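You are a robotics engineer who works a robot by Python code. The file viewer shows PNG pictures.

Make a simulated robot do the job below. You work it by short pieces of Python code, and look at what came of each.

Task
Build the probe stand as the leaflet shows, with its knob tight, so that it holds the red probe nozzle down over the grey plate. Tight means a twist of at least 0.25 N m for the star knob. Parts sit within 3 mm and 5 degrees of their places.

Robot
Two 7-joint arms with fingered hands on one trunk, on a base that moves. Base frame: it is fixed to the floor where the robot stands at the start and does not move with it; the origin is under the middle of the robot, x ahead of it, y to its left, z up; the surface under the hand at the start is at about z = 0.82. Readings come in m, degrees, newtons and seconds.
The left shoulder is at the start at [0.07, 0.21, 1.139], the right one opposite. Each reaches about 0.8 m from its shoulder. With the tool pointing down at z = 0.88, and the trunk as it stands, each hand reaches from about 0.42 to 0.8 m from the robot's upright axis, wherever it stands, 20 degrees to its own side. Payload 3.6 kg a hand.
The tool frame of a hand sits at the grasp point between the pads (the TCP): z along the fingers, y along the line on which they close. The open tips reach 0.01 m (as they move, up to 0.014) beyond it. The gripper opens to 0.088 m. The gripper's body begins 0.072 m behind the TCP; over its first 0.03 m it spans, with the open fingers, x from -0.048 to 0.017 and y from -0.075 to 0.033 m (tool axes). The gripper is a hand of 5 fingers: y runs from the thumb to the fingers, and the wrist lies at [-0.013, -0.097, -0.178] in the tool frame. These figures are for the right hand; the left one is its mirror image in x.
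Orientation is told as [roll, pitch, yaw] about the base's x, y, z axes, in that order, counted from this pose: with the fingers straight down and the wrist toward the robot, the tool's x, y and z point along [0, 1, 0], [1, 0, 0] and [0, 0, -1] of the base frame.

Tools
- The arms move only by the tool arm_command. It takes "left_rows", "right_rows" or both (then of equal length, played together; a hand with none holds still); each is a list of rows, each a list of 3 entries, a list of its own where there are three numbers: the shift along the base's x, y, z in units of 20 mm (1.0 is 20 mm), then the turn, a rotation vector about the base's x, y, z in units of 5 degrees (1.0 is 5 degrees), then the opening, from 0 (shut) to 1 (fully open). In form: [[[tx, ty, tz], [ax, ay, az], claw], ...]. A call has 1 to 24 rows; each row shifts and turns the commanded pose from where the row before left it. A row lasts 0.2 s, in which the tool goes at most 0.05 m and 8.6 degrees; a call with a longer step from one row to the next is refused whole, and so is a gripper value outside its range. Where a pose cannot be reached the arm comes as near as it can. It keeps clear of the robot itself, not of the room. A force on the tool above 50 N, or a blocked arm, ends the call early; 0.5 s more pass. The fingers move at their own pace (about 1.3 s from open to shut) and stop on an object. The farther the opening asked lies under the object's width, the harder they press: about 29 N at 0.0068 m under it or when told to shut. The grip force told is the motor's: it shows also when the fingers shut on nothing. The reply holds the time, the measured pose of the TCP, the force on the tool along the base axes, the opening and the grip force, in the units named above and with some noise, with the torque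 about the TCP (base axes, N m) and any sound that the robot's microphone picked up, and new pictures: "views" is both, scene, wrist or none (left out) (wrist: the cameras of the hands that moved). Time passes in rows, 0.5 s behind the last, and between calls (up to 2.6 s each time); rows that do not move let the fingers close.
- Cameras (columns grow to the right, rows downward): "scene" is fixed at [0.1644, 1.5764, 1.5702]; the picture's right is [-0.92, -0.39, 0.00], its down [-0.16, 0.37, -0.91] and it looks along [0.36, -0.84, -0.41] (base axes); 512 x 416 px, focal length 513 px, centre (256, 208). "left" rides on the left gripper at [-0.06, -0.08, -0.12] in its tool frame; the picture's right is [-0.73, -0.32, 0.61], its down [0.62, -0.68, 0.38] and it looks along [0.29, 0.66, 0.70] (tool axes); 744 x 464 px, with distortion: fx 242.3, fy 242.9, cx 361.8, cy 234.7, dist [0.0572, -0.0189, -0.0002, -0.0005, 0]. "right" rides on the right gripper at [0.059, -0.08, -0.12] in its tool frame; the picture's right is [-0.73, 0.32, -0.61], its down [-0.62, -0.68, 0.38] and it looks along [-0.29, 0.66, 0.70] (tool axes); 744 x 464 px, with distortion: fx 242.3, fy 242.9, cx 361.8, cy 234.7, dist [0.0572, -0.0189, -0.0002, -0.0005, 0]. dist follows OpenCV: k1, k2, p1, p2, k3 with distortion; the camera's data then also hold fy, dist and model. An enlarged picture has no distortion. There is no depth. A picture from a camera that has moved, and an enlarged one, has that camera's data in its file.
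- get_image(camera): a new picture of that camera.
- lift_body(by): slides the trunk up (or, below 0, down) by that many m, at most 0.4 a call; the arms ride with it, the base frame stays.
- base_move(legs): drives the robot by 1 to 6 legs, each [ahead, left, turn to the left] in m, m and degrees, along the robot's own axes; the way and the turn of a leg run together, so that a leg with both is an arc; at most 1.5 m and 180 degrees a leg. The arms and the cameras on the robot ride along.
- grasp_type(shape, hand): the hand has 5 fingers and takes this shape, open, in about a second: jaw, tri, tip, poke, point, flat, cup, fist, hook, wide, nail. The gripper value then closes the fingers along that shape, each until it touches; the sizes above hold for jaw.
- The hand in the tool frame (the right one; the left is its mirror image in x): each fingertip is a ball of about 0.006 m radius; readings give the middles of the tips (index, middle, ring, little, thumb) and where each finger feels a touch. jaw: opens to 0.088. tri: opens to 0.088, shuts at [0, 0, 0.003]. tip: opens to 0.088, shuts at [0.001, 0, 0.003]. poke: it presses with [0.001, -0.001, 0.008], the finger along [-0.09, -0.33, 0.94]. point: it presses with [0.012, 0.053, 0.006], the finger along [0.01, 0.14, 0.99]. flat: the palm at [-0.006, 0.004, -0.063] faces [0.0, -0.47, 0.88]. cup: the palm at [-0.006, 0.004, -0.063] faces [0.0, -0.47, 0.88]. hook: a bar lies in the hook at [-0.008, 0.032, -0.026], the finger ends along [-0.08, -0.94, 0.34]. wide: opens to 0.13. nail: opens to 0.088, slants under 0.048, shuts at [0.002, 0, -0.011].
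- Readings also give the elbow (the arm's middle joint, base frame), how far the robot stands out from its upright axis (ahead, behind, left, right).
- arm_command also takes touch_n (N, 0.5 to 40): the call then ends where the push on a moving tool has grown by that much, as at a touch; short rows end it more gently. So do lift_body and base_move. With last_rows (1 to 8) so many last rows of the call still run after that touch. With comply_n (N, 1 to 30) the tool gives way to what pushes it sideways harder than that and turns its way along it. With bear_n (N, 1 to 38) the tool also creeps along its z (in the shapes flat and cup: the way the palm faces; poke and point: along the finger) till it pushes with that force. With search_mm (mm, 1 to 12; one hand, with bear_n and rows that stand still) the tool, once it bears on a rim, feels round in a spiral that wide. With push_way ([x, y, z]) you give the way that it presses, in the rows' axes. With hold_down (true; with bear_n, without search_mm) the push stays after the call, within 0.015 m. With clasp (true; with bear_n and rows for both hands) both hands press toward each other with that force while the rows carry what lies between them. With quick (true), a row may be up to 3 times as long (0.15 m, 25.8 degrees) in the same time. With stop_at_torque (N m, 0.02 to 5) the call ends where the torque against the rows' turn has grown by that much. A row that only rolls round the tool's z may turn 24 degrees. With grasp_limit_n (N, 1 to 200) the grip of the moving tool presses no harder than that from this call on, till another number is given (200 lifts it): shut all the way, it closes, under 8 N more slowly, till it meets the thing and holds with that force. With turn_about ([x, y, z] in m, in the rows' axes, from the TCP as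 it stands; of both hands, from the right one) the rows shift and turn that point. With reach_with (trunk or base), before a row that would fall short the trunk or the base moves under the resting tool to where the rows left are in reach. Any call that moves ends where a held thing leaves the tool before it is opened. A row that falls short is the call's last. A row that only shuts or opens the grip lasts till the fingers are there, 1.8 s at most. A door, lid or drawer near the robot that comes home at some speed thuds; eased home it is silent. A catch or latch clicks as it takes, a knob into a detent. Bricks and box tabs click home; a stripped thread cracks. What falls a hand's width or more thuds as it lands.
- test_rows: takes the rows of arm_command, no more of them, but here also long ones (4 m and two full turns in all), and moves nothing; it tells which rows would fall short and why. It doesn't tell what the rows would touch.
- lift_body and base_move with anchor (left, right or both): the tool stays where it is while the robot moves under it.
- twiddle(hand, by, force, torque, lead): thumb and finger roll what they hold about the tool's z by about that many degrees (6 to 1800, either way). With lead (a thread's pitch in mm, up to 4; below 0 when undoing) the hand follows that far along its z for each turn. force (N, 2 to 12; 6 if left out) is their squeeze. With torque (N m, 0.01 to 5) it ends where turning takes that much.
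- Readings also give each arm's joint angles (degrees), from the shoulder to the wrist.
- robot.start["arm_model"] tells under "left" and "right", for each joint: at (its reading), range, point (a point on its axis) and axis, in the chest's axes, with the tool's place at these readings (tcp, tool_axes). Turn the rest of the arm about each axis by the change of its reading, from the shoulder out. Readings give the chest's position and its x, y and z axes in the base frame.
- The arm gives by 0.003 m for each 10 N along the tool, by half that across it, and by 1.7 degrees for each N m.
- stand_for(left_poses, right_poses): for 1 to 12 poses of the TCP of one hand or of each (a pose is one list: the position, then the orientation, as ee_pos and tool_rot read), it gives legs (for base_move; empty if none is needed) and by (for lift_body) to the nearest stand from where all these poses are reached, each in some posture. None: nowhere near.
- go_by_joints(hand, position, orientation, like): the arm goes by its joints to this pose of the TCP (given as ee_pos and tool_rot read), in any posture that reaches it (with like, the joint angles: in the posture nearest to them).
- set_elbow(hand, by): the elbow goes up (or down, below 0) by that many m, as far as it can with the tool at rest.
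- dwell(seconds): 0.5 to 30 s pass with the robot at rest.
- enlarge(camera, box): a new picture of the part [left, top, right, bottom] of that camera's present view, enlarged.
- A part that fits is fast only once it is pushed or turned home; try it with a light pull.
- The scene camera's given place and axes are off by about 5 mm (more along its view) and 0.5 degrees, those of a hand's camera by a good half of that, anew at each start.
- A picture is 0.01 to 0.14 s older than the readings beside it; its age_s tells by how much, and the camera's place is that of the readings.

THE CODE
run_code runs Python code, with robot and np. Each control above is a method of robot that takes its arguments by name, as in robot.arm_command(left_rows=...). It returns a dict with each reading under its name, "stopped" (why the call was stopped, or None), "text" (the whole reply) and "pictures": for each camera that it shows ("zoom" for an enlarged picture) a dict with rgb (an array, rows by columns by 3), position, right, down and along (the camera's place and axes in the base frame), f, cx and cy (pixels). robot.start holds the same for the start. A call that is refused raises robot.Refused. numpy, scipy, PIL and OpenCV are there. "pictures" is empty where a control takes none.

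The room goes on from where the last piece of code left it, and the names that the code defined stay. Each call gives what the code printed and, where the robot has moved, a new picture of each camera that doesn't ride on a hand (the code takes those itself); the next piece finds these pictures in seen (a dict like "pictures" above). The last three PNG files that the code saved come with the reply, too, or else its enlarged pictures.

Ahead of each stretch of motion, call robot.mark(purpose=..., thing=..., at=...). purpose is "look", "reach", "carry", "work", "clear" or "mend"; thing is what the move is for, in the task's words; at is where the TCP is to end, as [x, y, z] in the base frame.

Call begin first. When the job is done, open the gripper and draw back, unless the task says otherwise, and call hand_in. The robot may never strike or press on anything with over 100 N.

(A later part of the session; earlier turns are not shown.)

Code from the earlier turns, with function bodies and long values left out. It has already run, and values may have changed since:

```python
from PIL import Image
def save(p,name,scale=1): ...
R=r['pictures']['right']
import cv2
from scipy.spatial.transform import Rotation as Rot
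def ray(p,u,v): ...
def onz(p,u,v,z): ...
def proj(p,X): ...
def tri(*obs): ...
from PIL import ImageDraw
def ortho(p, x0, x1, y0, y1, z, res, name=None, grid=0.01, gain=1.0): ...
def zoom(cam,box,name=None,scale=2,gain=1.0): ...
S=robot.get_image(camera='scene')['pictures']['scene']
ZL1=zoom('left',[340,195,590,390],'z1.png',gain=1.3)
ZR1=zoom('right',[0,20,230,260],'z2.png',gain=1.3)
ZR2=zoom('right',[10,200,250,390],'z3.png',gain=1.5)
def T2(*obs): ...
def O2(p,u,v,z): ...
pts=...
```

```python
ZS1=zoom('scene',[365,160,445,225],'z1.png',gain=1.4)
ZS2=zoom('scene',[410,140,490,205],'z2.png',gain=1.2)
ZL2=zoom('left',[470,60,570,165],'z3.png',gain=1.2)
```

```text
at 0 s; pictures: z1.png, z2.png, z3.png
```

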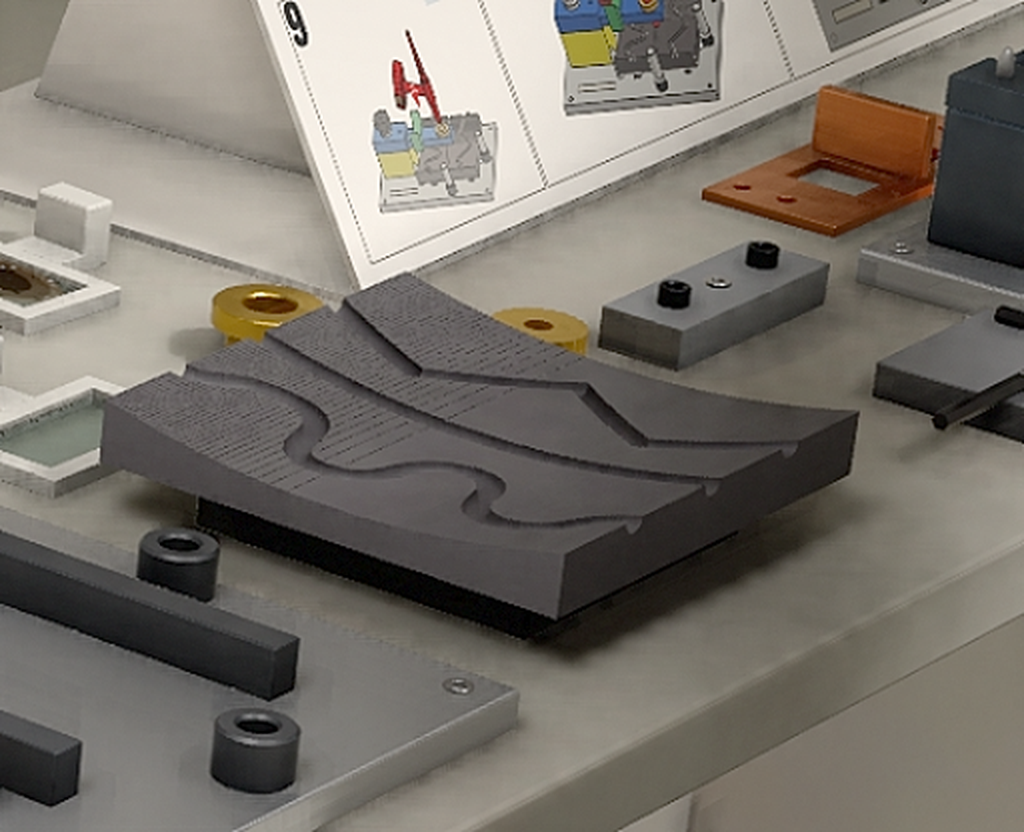

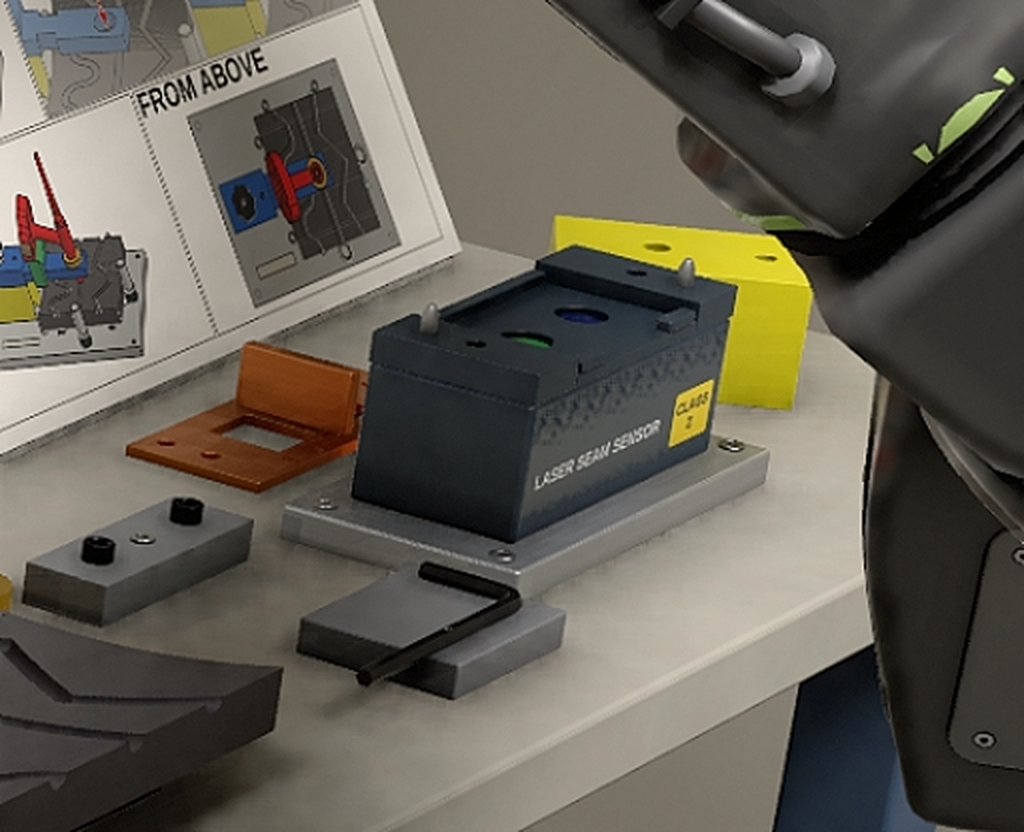

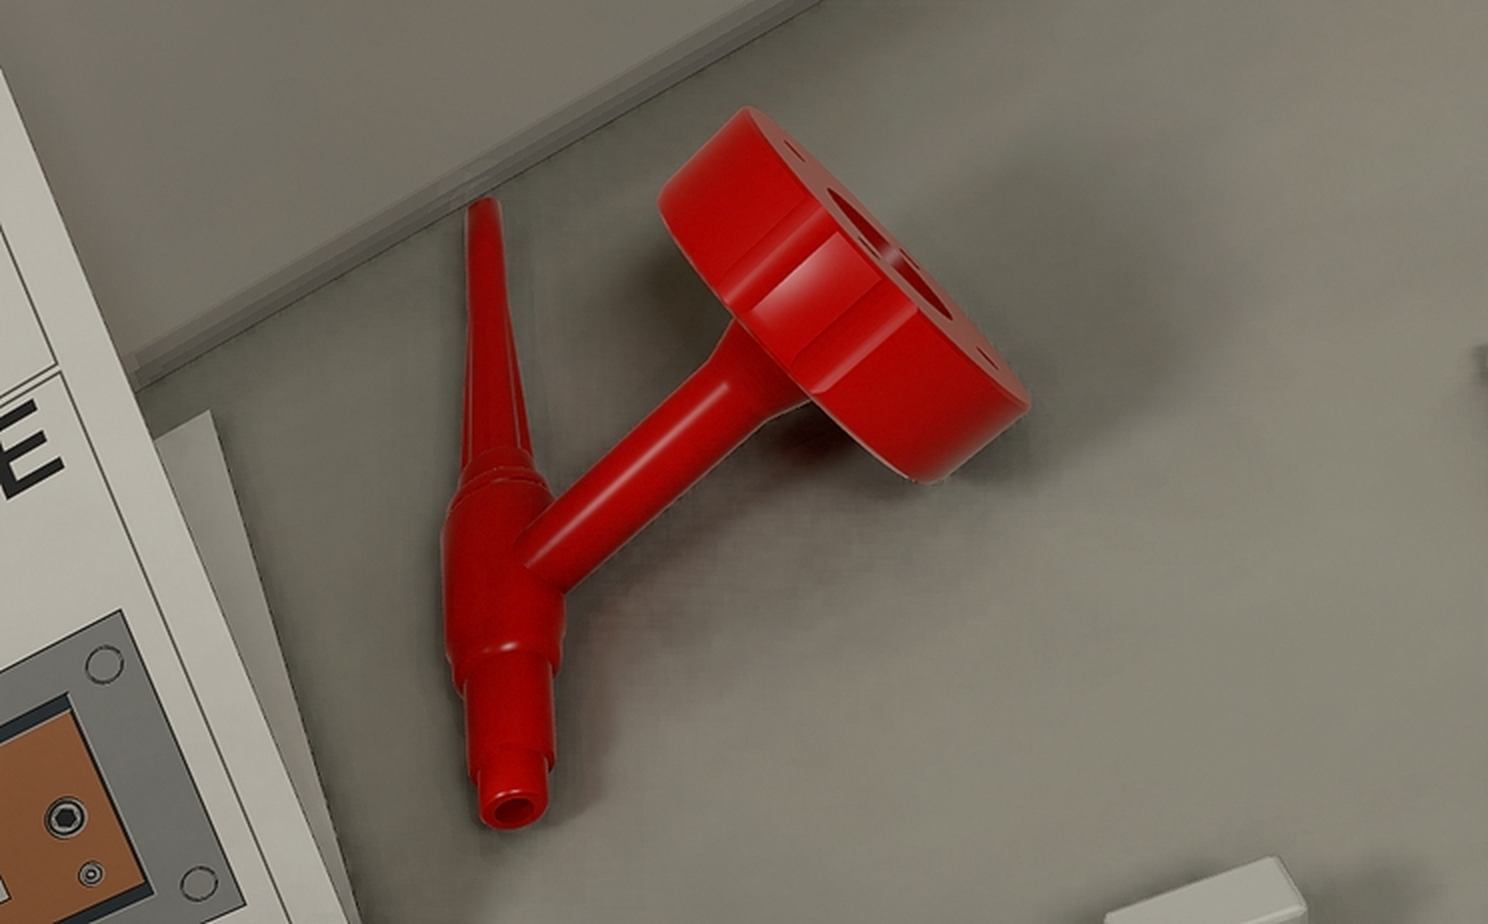

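```python
Z=zoom('scene',[380,140,420,175],'z1.png',gain=1.0)
Z=zoom('scene',[400,125,445,165],'z2.png',gain=1.0)
Z=zoom('right',[340,400,470,464],'z3.png',gain=1.4)
```

```text
at 0 s; pictures: z1.png, z2.png, z3.png
```

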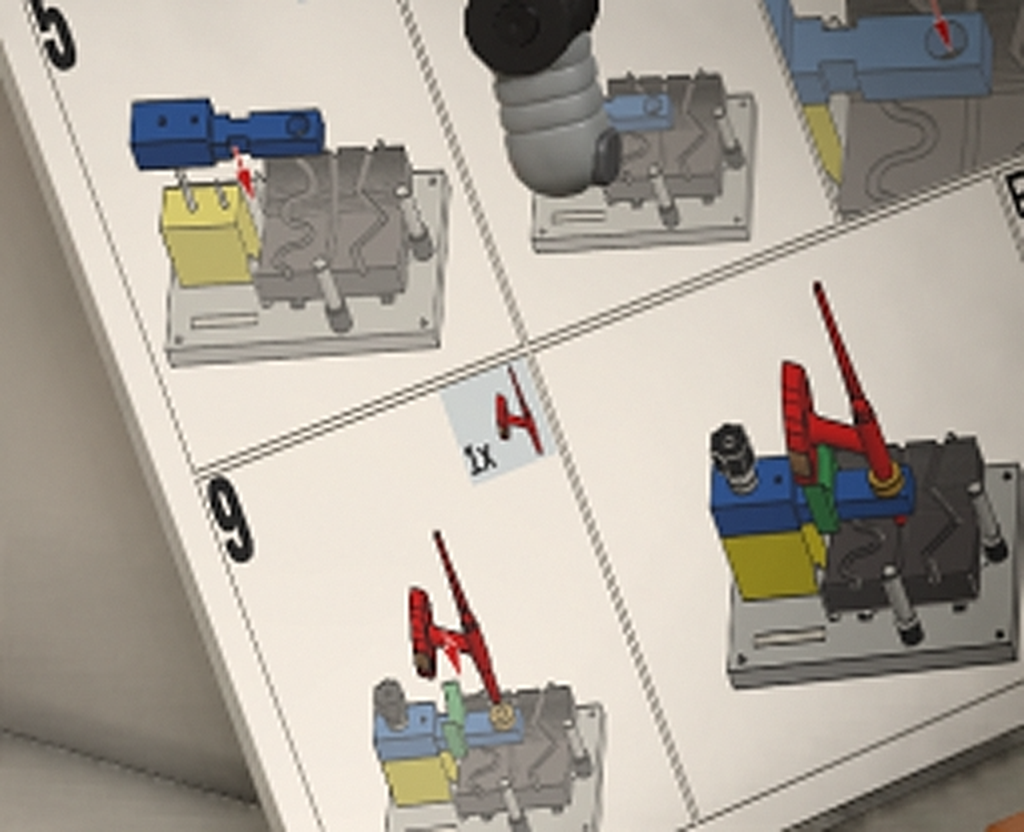

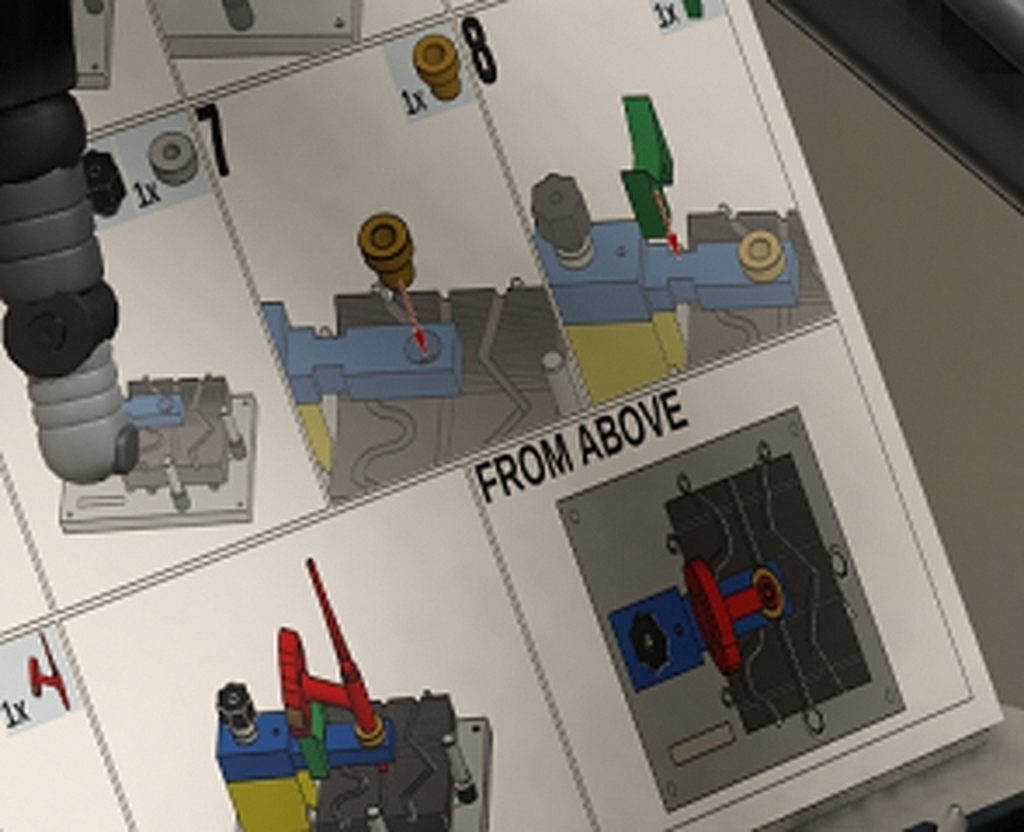

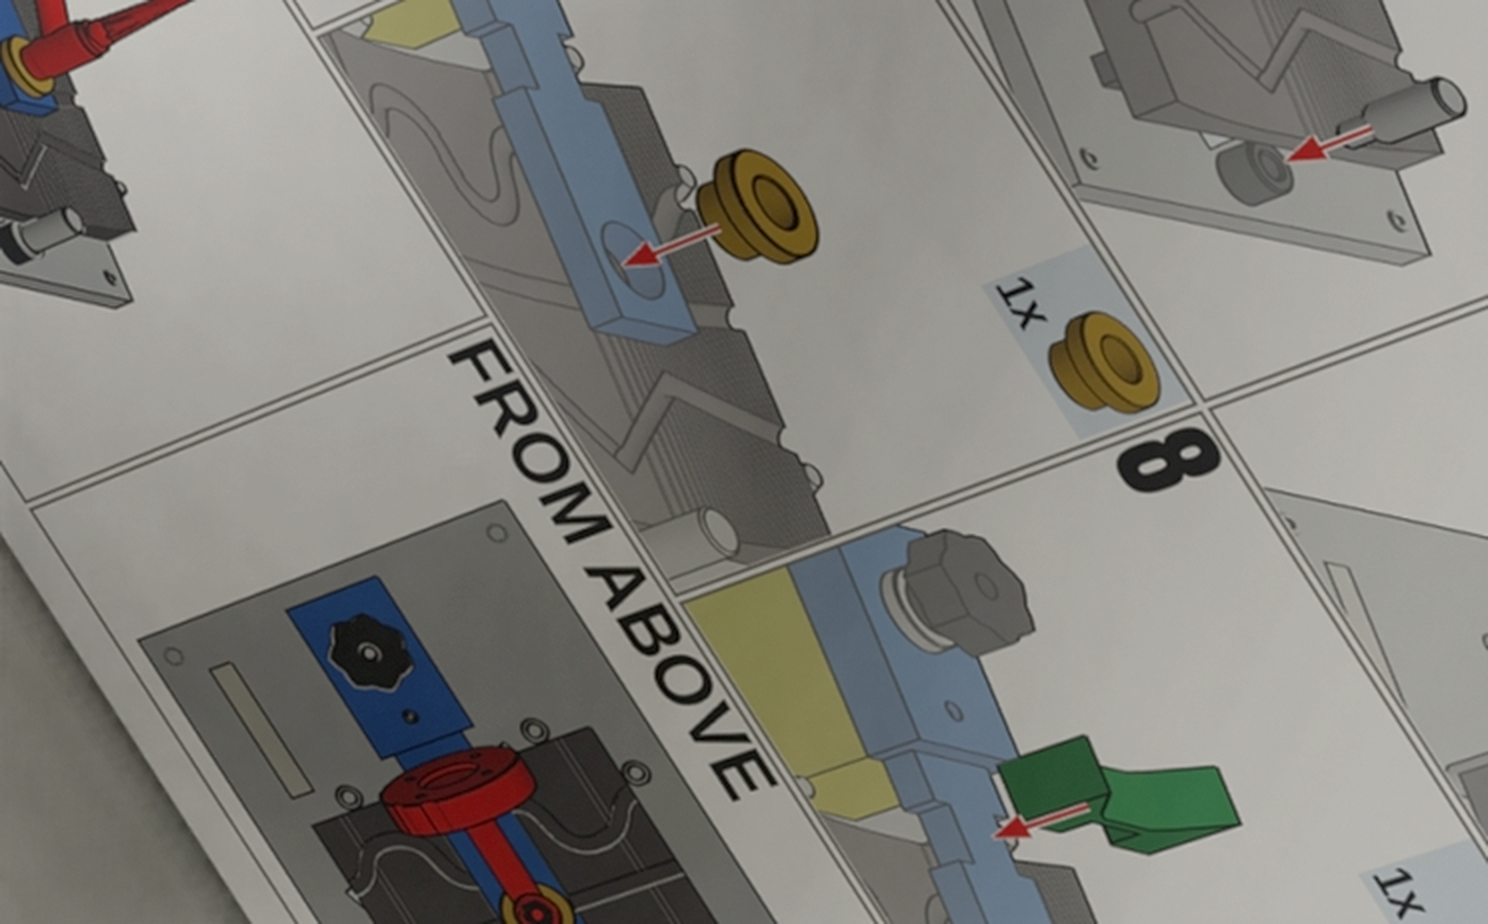

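```python
for i in range(4):
    r=robot.get_image(camera='right'); p=r['pictures']['right']; print(p['position'],p['along'],p['right'],[k for k in r.keys()])
print(r['text'])
ZS3=zoom('scene',[305,192,385,250],'z1.png',gain=1.0)
ZS4=zoom('scene',[340,185,420,245],'z2.png',gain=1.0)
ZR3=zoom('right',[235,165,335,230],'z3.png',gain=1.2)
```

```text
[ 0.281  -0.3031  1.3079] [ 0.6565 -0.2888 -0.6968] [ 0.3233 -0.7269  0.6058] ['stopped', 'text', 'taken', 'pictures']
[ 0.281  -0.3031  1.3079] [ 0.6565 -0.2888 -0.6968] [ 0.3233 -0.7269  0.6058] ['stopped', 'text', 'taken', 'pictures']
[ 0.281  -0.3031  1.3079] [ 0.6565 -0.2888 -0.6968] [ 0.3233 -0.7269  0.6058] ['stopped', 'text', 'taken', 'pictures']
[ 0.281  -0.3031  1.3079] [ 0.6565 -0.2888 -0.6968] [ 0.3233 -0.7269  0.6058] ['stopped', 'text', 'taken', 'pictures']
taken
at 0 s; pictures: z1.png, z2.png, z3.png
```

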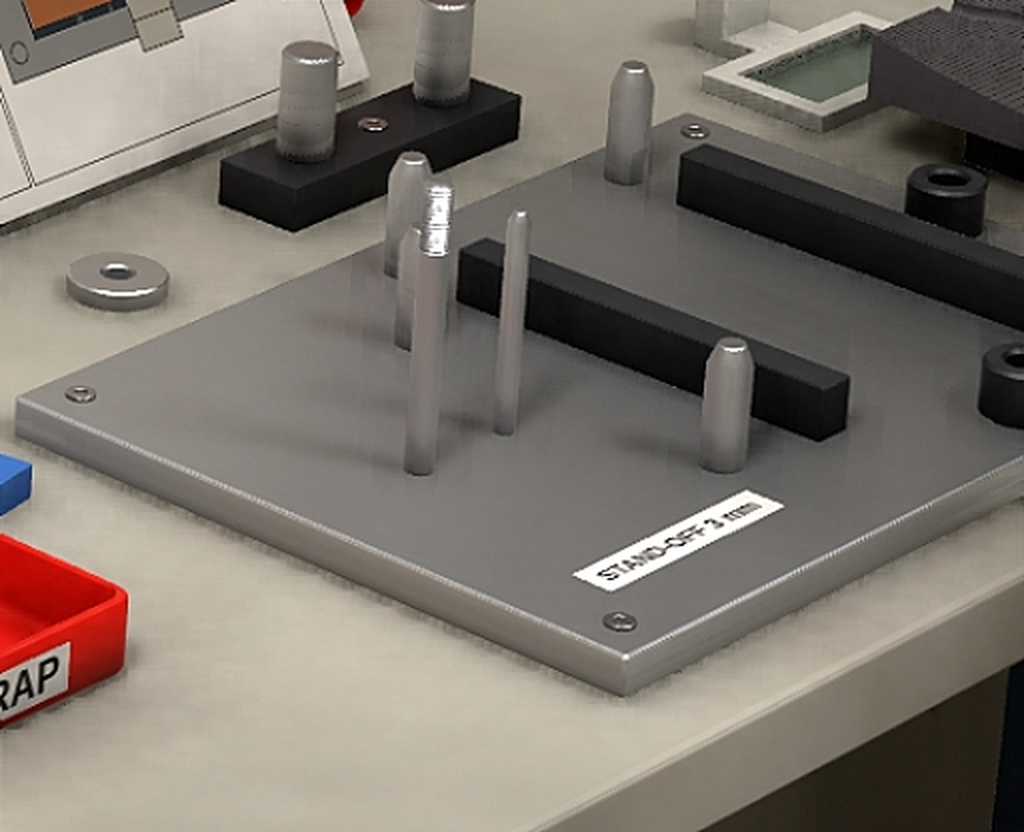

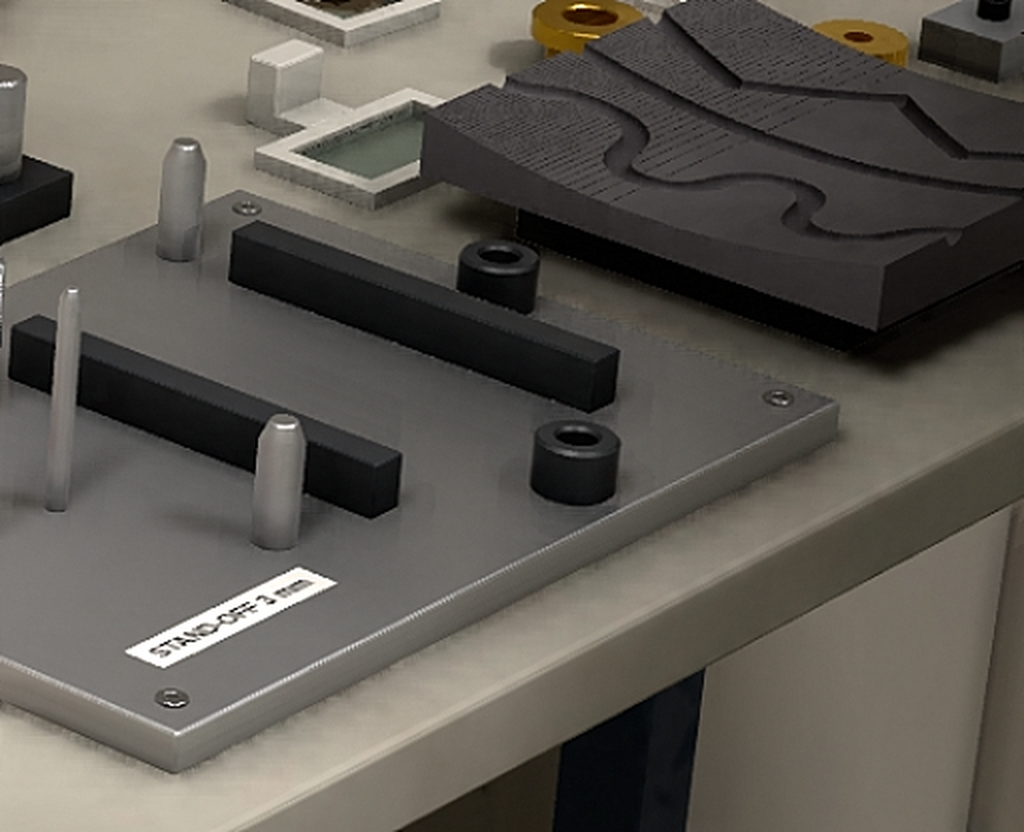

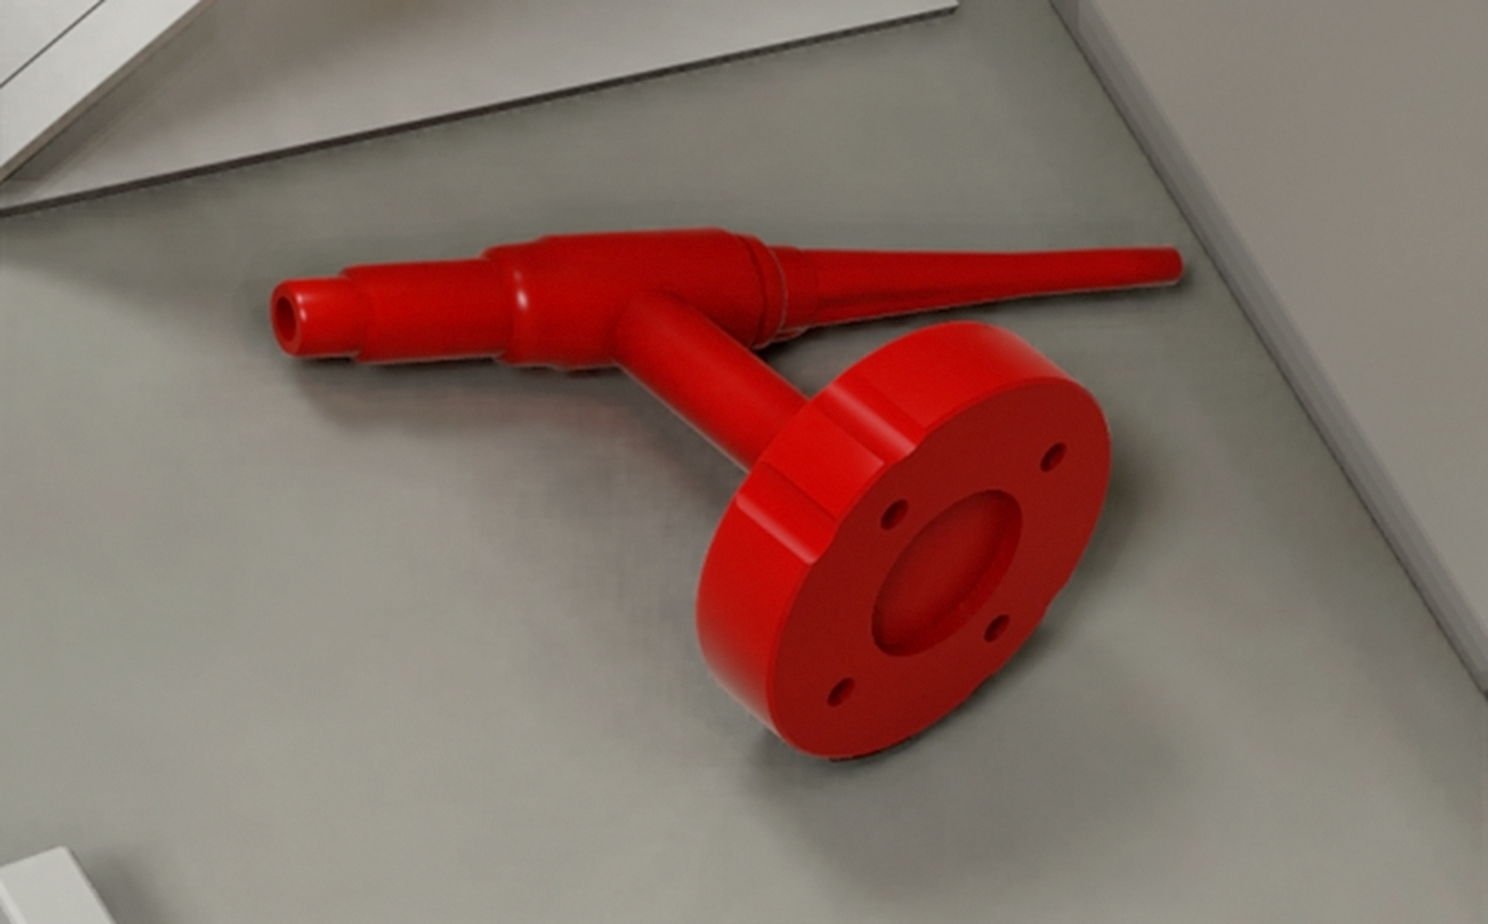

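```python
from scipy.optimize import least_squares
OBS=[]  # (cam, pic, view, name, u, v, sigma_px)
def add(cam,p,view,d,sc=2,sig=1.0):
    for k,(u,v) in d.items(): OBS.append((cam,{a:b for a,b in p.items() if a!='rgb'},view,k,u/sc,v/sc,sig))
add('left',ZL1,'L0',{k:a for k,(a,b) in pts.items()}); add('right',ZR1,'R0',{k:b for k,(a,b) in pts.items()})
add('left',ZL1,'L0',{'plateBL':(1159,127),'plateFL':(1423,767),'holdscrew':(704,38)})
add('right',ZR2,'R0',{'plateBL':(955,97),'plateFL':(233,301),'plateBR':(1197,490),'plateFR':(567,844),'bush':(1290,422),'nutR':(1193,654),'blockscrew':(1270,887),'screw_FR':(191,188),'bushR':(636,46)})
add('right',ZR1,'R0',{'holdscrew':(1062,546),'stud_top':(356,66),'pinB_top':(1101,562),'nozzle':(1273,645),'blueclamp':(678,127)})
add('left',ZL1,'L0',{'blueclamp':(191,321)})
add('left',ZL2,'L0',{'nozzle':(514,810),'tail':(484,200)}); add('right',ZR3,'R0',{'nozzle':(286,318),'tail':(1180,264)})
add('scene',ZS3,'S',{'screw_BL':(80,393),'screw_FL':(620,621),'screw_BR':(695,130),'washer':(118,270),'holdscrew':(373,123),'pinA_top':(309,49),'pinBR_top':(634,65),'pinBL_top':(412,157),'dowel_top':(519,213),'stud_top':(440,188),'pinLF_top':(732,343),'bushR':(949,178),'railL_FL':(829,391),'railL_BL':(460,250),'railR_BL':(681,154)})
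add('scene',ZS4,'S',{'screw_FR':(778,397),'bushF':(577,436),'plateFL':(885,266),'plateBL':(424,112),'bush':(589,14),'nutR':(858,37),'railR_FL':(596,361),'screw_FL':(171,697)})
add('scene',ZS1,'S',{'plateBR':(410,272),'plateFR':(859,411),'blockscrew':(717,283)})
CAL={c:np.zeros(6) for c in('left','right','scene')}; VOFF={}; STAND={'L0':0,'R0':0,'S':None}; SOFF={}
def corr(p,c6,v6=None,s3=None):
    Rm=np.stack([p['right'],p['down'],p['along']],1); 
    U,_,Vt=np.linalg.svd(Rm); Rm=U@Vt
    pos=np.array(p['position'])+Rm@c6[3:]; Rm=Rm@Rot.from_rotvec(c6[:3]).as_matrix()
    if v6 is not None: pos=pos+v6[3:]; Rm=Rot.from_rotvec(v6[:3]).as_matrix()@Rm
    if s3 is not None:
        Q=Rot.from_rotvec([0,0,s3[2]]).as_matrix(); c=np.array([0.5,0,0]); pos=Q@(pos-c)+c+np.array([s3[0],s3[1],0]); Rm=Q@Rm
    q=dict(p); q.update(position=pos,right=Rm[:,0],down=Rm[:,1],along=Rm[:,2]); return q
LEVEL=[['screw_FR','screw_BR','screw_BL','screw_FL'],['bushF','bushR'],['pinBR_top','pinBL_top','pinLB_top','pinLF_top'],['railR_FL','railR_BL','railL_FL','railL_BL'],['plateBL','plateFL','plateBR','plateFR'],['pinA_top','pinB_top']]
P={}
def BA(verbose=True,vs=(0.0015,0.0005),extra=None):
    global P
    cnt={}
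    for o in OBS: cnt.setdefault(o[3],set()).add(o[2])
    names=[n for n in cnt if len(cnt[n])>1]
    ob=[o for o in OBS if o[3] in names]
    views=sorted({o[2] for o in ob if o[0]!='scene'}); cams=['left','right','scene']
    X0=[]
    for n in names:
        X0.append(P[n] if n in P else tri(*[(o[1],o[4],o[5]) for o in ob if o[3]==n])[0])
    x0=np.concatenate([np.concatenate([CAL[c] for c in cams])]+[VOFF.get(v,np.zeros(6)) for v in views]+X0)
    groups={}
    for o in ob: groups.setdefault((o[0],o[2],o[1]['f'],o[1]['cx'],o[1]['cy']),[]).append(o)
    G=[(k,g[0][1],np.array([names.index(o[3]) for o in g]),np.array([[o[4],o[5]] for o in g]),np.array([o[6] for o in g])) for k,g in groups.items()]
    nv=len(views)
    def res(x,det=False):
        C={c:x[6*i:6*i+6] for i,c in enumerate(cams)}; V={v:x[18+6*i:24+6*i] for i,v in enumerate(views)}; X=x[18+6*nv:].reshape(-1,3)
        out=[];D=[]
        for k,p,idx,uv,sg in G:
            e=proj(corr(p,C[k[0]],V.get(k[1])),X[idx])-uv; out.append((e/sg[:,None]).ravel())
            if det: D+= [(k[1],names[i],ee) for i,ee in zip(idx,e)]
        if det: return D
        for c in cams:
            s=1 if c=='scene' else 0.6
            out.append(C[c]/np.array([0.007*s]*3+[0.005*s,0.005*s,0.008*s]))
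        for v in views: out.append(V[v]/np.array([vs[0]]*3+[vs[1]]*3))
        for g in LEVEL:
            z=np.array([X[names.index(n),2] for n in g if n in names])
            if len(z)>1: out.append((z-z.mean())/0.0003)
        if extra: out.append(np.array(extra({n:X[i] for i,n in enumerate(names)})))
        return np.concatenate(out)
    s=least_squares(res,x0,loss='soft_l1',f_scale=2.0,x_scale=0.001)
    x=s.x
    for i,c in enumerate(cams): CAL[c]=x[6*i:6*i+6]
    for i,v in enumerate(views): VOFF[v]=x[18+6*i:24+6*i]
    P.update({n:x[18+6*nv:].reshape(-1,3)[i] for i,n in enumerate(names)})
    D=res(x,True)
    if verbose:
        print('rms px',np.sqrt(np.mean([d[2]**2 for d in D])))
        for d in D:
            if np.linalg.norm(d[2])>2.5: print('  big',d)
        for c in cams: print(c,np.degrees(CAL[c][:3]),CAL[c][3:]*1000)
        for v in views: print(v,np.degrees(VOFF[v][:3]),VOFF[v][3:]*1000)
BA()
for n in P: print(n,P[n])
```

```text
rms px 0.4729023410636036
left [-0.1413  0.1615  0.0206] [ 0.2363 -0.7208 -5.1513]
right [0.0191 0.1669 0.0504] [-1.3946 -0.4889  3.3381]
scene [-0.1395 -0.2458  0.007 ] [-0.3495 -0.1484 -1.4181]
L0 [-0.006   0.0258  0.0012] [-0.021  -0.0315  0.0379]
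R0 [-0.0087 -0.0162 -0.0107] [ 0.0195  0.026  -0.0415]
screw_FR [ 0.3453 -0.0871  0.8339]
screw_BR [ 0.5063 -0.1594  0.8339]
screw_BL [0.6138 0.0789 0.834 ]
bushF [ 0.3859 -0.0084  0.8484]
bushR [ 0.4275 -0.1195  0.8484]
pinBR_top [ 0.5169 -0.1197  0.8672]
pinBL_top [ 0.5566 -0.032   0.8672]
pinLB_top [0.5411 0.0117 0.8672]
pinLF_top [0.4499 0.0528 0.8672]
dowel_top [0.5065 0.056  0.8949]
washer [ 0.6325 -0.0137  0.8279]
pinA_top [ 0.6033 -0.0948  0.8669]
railR_FL [ 0.3901 -0.0574  0.8486]
railR_BL [ 0.4991 -0.1063  0.8486]
railL_FL [0.4295 0.0305 0.8485]
railL_BL [ 0.5389 -0.0184  0.8485]
plateBL [ 0.4634 -0.1867  0.8598]
plateFL [ 0.3265 -0.1241  0.8599]
holdscrew [ 0.5912 -0.1225  0.8364]
plateBR [ 0.4007 -0.3238  0.8599]
plateFR [ 0.2644 -0.262   0.8599]
bush [ 0.4421 -0.3351  0.8396]
nutR [ 0.3648 -0.3561  0.8365]
blockscrew [ 0.32   -0.4187  0.8347]
stud_top [0.5203 0.088  0.9127]
nozzle [ 0.6269 -0.2216  0.8318]
blueclamp [0.6506 0.1237 0.8298]
tail [ 0.7633 -0.3187  0.8328]
at 0 s; pictures: none, as the robot has not moved
```

```python
TH=np.radians(-24.25)
U=np.array([np.cos(TH),np.sin(TH),0]); V=np.array([-np.sin(TH),np.cos(TH),0]); EZ=np.array([0,0,1.])
MB=np.stack([U,V,EZ],1)
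def B(X): return np.array(X)@MB       # base -> bench (u,v,z)
def W(b): return MB@np.array(b,float) # bench -> base
def C(cam,p,view=None): return corr(p,CAL[cam],VOFF.get(view))
def O2(cam,p,u,v,z,view=None,sc=2): return B(onz(C(cam,p,view),u/sc,v/sc,z))
for n in P: print(n,B(P[n]))
def orthoB(p,u0,u1,v0,v1,z,res,name=None,grid=0.01,gain=1.0):
    us=np.arange(u1,u0,-res)-res/2;vs=np.arange(v1,v0,-res)-res/2
    UU,VV=np.meshgrid(us,vs,indexing='ij')
    X=np.stack([UU.ravel(),VV.ravel(),np.full(UU.size,z)],-1)@MB.T
    uv=(proj(p,X).reshape(*UU.shape,2)-0.5).astype(np.float32)
    im=cv2.remap(p['rgb'],uv[...,0],uv[...,1],cv2.INTER_CUBIC)
    im=(255*(im/255.)**(1/gain)).astype(np.uint8)
    im=Image.fromarray(im);d=ImageDraw.Draw(im,'RGBA')
    if grid:
        for x in np.arange(np.ceil(u0/grid)*grid,u1,grid):
            v=(u1-x)/res;d.line([(0,v),(im.width,v)],fill=(0,255,255,70));d.text((2,v-10),'%.3f'%x,fill=(255,255,0,255))
        for y in np.arange(np.ceil(v0/grid)*grid,v1,grid):
            u=(v1-y)/res;d.line([(u,0),(u,im.height)],fill=(0,255,255,70));d.text((u+2,2),'%.3f'%y,fill=(255,255,0,255))
    if name: im.save(name)
    return im
print('table z from base corner', O2('scene',ZS3,623,695,0.82),O2('scene',ZS3,625,657,0.833))
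orthoB(C('scene',S),0.2,1.0,-0.9,1.5,0.822,0.0013,'o1.png',grid=0.1)
orthoB(C('right',R,'R0'),0.25,0.9,-0.55,0.45,0.822,0.0007,'o2.png',grid=0.05,gain=1.3)
ZS5=zoom('scene',[330,140,400,195],'z1.png',gain=1.2)
```

```text
screw_FR [0.3506 0.0623 0.8339]
screw_BR [0.5271 0.0626 0.8339]
screw_BL [0.5273 0.324  0.834 ]
bushF [0.3553 0.1508 0.8484]
bushR [0.4388 0.0666 0.8484]
pinBR_top [0.5204 0.1032 0.8672]
pinBL_top [0.5206 0.1994 0.8672]
pinLB_top [0.4885 0.2329 0.8672]
pinLF_top [0.3886 0.2329 0.8672]
dowel_top [0.4388 0.2591 0.8949]
washer [0.5823 0.2473 0.8279]
pinA_top [0.589  0.1613 0.8669]
railR_FL [0.3792 0.1079 0.8486]
railR_BL [0.4987 0.108  0.8486]
railL_FL [0.3791 0.2042 0.8485]
railL_BL [0.4989 0.2046 0.8485]
plateBL [0.4992 0.0201 0.8598]
plateFL [0.3487 0.0209 0.8599]
holdscrew [0.5893 0.1312 0.8364]
plateBR [ 0.4983 -0.1306  0.8599]
plateFR [ 0.3486 -0.1303  0.8599]
bush [ 0.5407 -0.124   0.8396]
nutR [ 0.4789 -0.1748  0.8365]
blockscrew [ 0.4637 -0.2503  0.8347]
stud_top [0.4382 0.2939 0.9127]
nozzle [0.6626 0.0554 0.8318]
blueclamp [0.5424 0.3799 0.8298]
tail [0.8269 0.0229 0.8328]
table z from base corner [0.3424 0.3318 0.82  ] [0.3397 0.3362 0.833 ]
at 0 s; pictures: o1.png, o2.png, z1.png
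```

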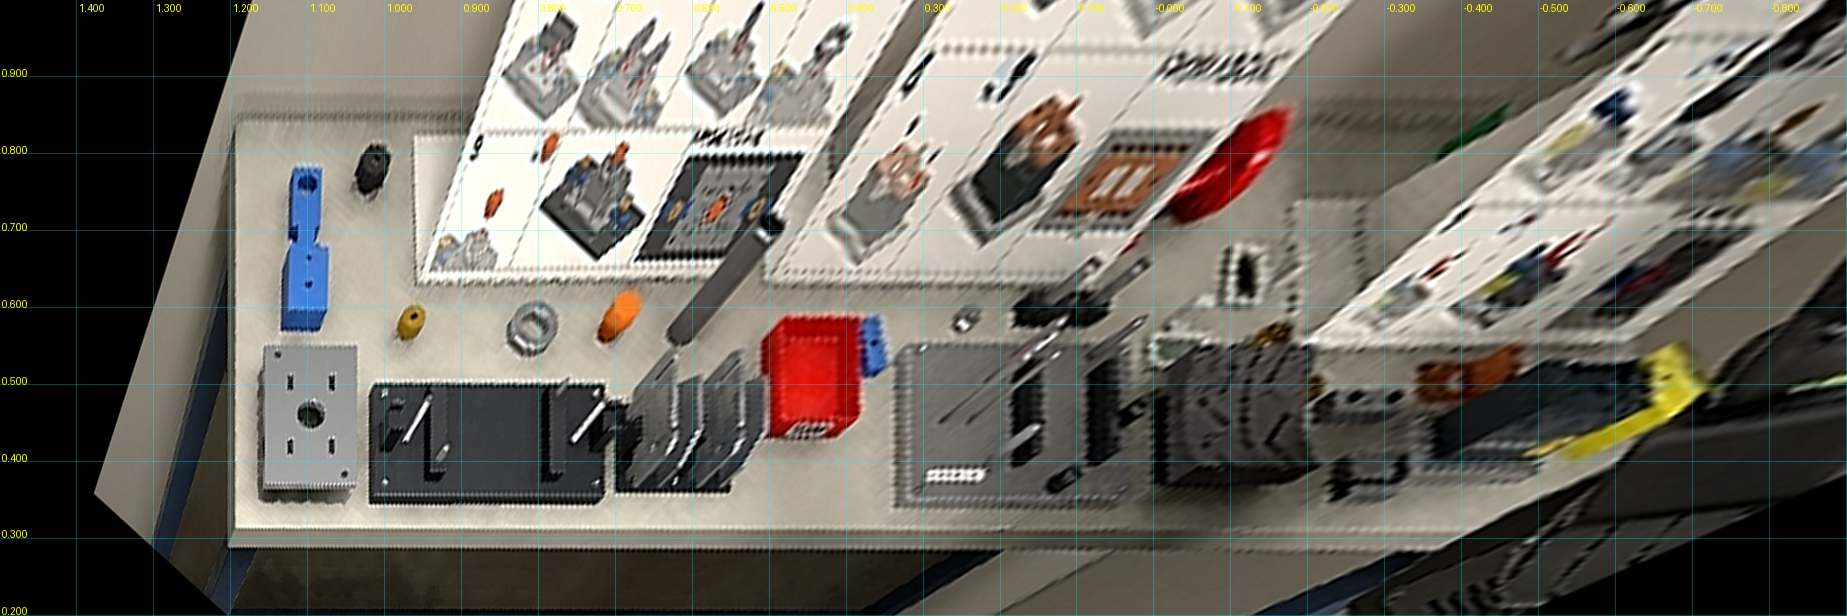

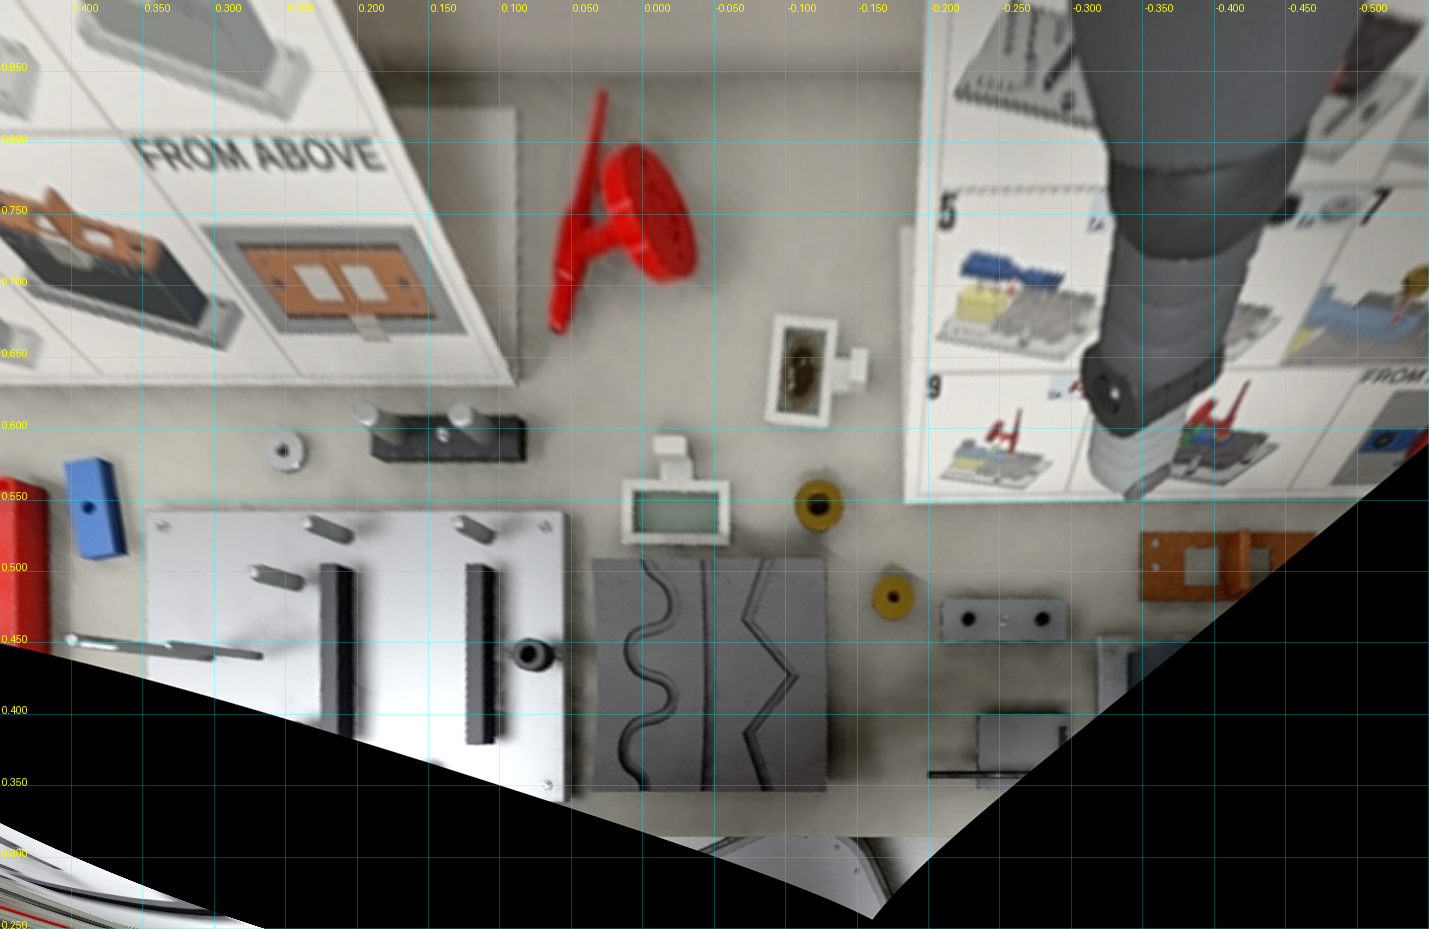

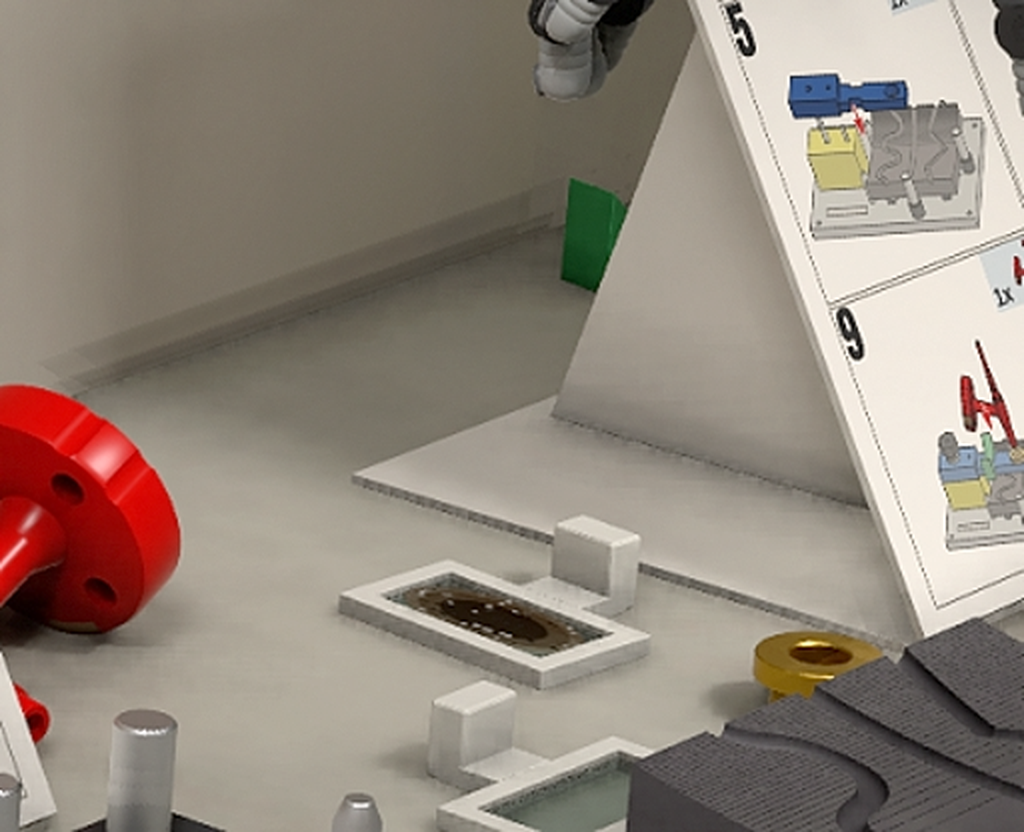

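```python
AM=robot.start['arm_model']
R0=np.array([[0,1,0],[1,0,0],[0,0,-1.]]).T
def rpy2R(rpy): return Rot.from_euler('xyz',rpy,degrees=True).as_matrix()@R0
def R2rpy(Rm): return Rot.from_matrix(Rm@R0.T).as_euler('xyz',degrees=True)
def rv(axis,deg): a=np.array(axis,float); return Rot.from_rotvec(a/np.linalg.norm(a)*np.radians(deg)).as_matrix()
def RB(roll=0,pitch=0,yaw=0): return MB@rpy2R([roll,pitch,yaw])   # orientation told in bench axes
def rod(a,t):
    K=np.array([[0,-a[2],a[1]],[a[2],0,-a[0]],[-a[1],a[0],0]]); return np.eye(3)+np.sin(t)*K+(1-np.cos(t))*K@K
MOD={h:dict(at=np.array(AM[h]['at']),rng=np.array(AM[h]['range']),pt=np.array(AM[h]['point']),ax=np.array([np.array(a)/np.linalg.norm(a) for a in AM[h]['axis']]),tcp=np.array(AM[h]['tcp']),Rt=np.array(AM[h]['tool_axes']).T) for h in AM}
def fk(h,q):
    m=MOD[h];Rm=np.eye(3);t=np.zeros(3);pts_=[];axs=[]
    for i in range(7):
        pts_.append(Rm@m['pt'][i]+t);axs.append(Rm@m['ax'][i])
        Q=rod(m['ax'][i],np.radians(q[i]-m['at'][i])); t=t+Rm@(m['pt'][i]-Q@m['pt'][i]); Rm=Rm@Q
    return Rm@m['tcp']+t,Rm@m['Rt'],np.array(pts_),np.array(axs)
def chest(stand):
    # stand=(u,v,heading rel. bench deg, chest z)
    return W([stand[0],stand[1],stand[3]]),MB@rv([0,0,1],stand[2])
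def ik(h,pos,Rm,stand,q0=None,n=6,seed=0,all_=False):
    cp,cR=chest(stand); p=cR.T@(np.array(pos)-cp); Rt=cR.T@Rm; m=MOD[h]; lo,hi=m['rng'].T; mid=(lo+hi)/2; half=(hi-lo)/2
    rs=np.random.RandomState(seed); out=[]
    for k in range(n):
        q=np.array(q0 if (q0 is not None and k==0) else (m['at'] if k<=1 else mid+half*rs.uniform(-.8,.8,7)),float)
        for it in range(120):
            x,Rx,pp,aa=fk(h,q); e=np.r_[p-x,0.25*Rot.from_matrix(Rt@Rx.T).as_rotvec()]
            J=np.r_[np.cross(aa,x-pp).T,0.25*aa.T]
            Ji=J.T@np.linalg.inv(J@J.T+1e-4*np.eye(6)); s=(q-mid)/half
            dq=Ji@e+(np.eye(7)-Ji@J)@(-0.15*s**5)*(it<100)
            dq*=min(1,0.3/max(abs(dq).max(),1e-9)); q=np.clip(q+np.degrees(dq),lo,hi)
        err=np.linalg.norm(e); mg=np.min(np.minimum(q-lo,hi-q))
        out.append((err,mg,q,B(cp+cR@pp[3])))
    if all_: return out
    ok=[o for o in out if o[0]<0.001]
    return max(ok,key=lambda o:o[1]) if ok else min(out,key=lambda o:o[0])
def show(h,b,Rm,stand,**k):
    e,mg,q,el=ik(h,W(b),Rm,stand,**k); print(h,np.round(b,3),'err %.3f mg %.0f'%(e,mg),np.round(q),'elbow',np.round(el,2)); return q
for st in [(-0.12,0.05,0,1.14),(-0.12,0.05,0,1.25),(-0.05,0.05,0,1.25),(-0.05,0.05,0,1.35)]:
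    print(st)
    show('left',[0.424,0.027,0.845],RB(-15),st,n=3); show('left',[0.439,0.22,0.855],RB(-15),st,n=3)
    show('right',[0.424,-0.137,0.845],RB(20),st,n=3); show('right',[0.439,0.06,0.855],RB(20),st,n=3)
print(B(RB(20)[:,2]))
ZS6=zoom('scene',[375,178,440,215],'z1.png',gain=1.8)
```

```text
(-0.12, 0.05, 0, 1.14)
left [0.424 0.027 0.845] err 0.000 mg 18 [ 75.  23. -94.  98.  38. -63.  93.] elbow [0.23 0.36 1.06]
left [0.439 0.22  0.855] err 0.000 mg 29 [ 67.  53. -82. 105.  48. -52.  67.] elbow [0.14 0.49 1.06]
right [ 0.424 -0.137  0.845] err 0.000 mg 34 [  61.   58.  -77.  106. -130.   45. -115.] elbow [ 0.11 -0.4   1.06]
right [0.439 0.06  0.855] err 0.000 mg 26 [  80.   27. -100.   98. -138.   53.  -84.] elbow [ 0.23 -0.27  1.09]
(-0.12, 0.05, 0, 1.25)
left [0.424 0.027 0.845] err 0.000 mg 24 [ 52.  19. -82.  85.  22. -57.  83.] elbow [0.19 0.34 1.07]
left [0.439 0.22  0.855] err 0.000 mg 39 [ 51.  46. -78.  93.  36. -42.  67.] elbow [0.13 0.46 1.11]
right [ 0.424 -0.137  0.845] err 0.000 mg 24 [  45.   50.  -73.   93. -140.   35. -118.] elbow [ 0.11 -0.38  1.1 ]
right [0.439 0.06  0.855] err 0.000 mg 12 [  63.   23.  -95.   85. -152.   46.  -87.] elbow [ 0.21 -0.25  1.12]
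(-0.05, 0.05, 0, 1.25)
left [0.424 0.027 0.845] err 0.000 mg 15 [ 48.  24. -85. 100.  14. -66.  91.] elbow [0.24 0.36 1.06]
left [0.439 0.22  0.855] err 0.000 mg 34 [ 45.  54. -77. 109.  26. -47.  77.] elbow [0.17 0.49 1.11]
right [ 0.424 -0.137  0.845] err 0.000 mg 15 [  22.   54.  -52.  109. -149.   43. -118.] elbow [ 0.11 -0.39  1.07]
right [0.439 0.06  0.855] err 0.000 mg 3 [  58.   29.  -95.  101. -161.   56.  -79.] elbow [ 0.26 -0.28  1.1 ]
(-0.05, 0.05, 0, 1.35)
left [0.424 0.027 0.845] err 0.000 mg 29 [ 31.  17. -74.  82.   2. -52.  82.] elbow [0.18 0.33 1.1 ]
left [0.439 0.22  0.855] err 0.000 mg 46 [ 34.  45. -75.  91.  16. -35.  77.] elbow [0.16 0.46 1.16]
right [ 0.424 -0.137  0.845] err 0.000 mg 11 [  15.   43.  -49.   90. -153.   31. -127.] elbow [ 0.1  -0.35  1.12]
right [0.439 0.06  0.855] err 0.039 mg 0 [  49.   22.  -97.   83. -164.   44.  -75.] elbow [ 0.24 -0.25  1.16]
[ 0.      0.342  -0.9397]
at 0 s; pictures: z1.png
```

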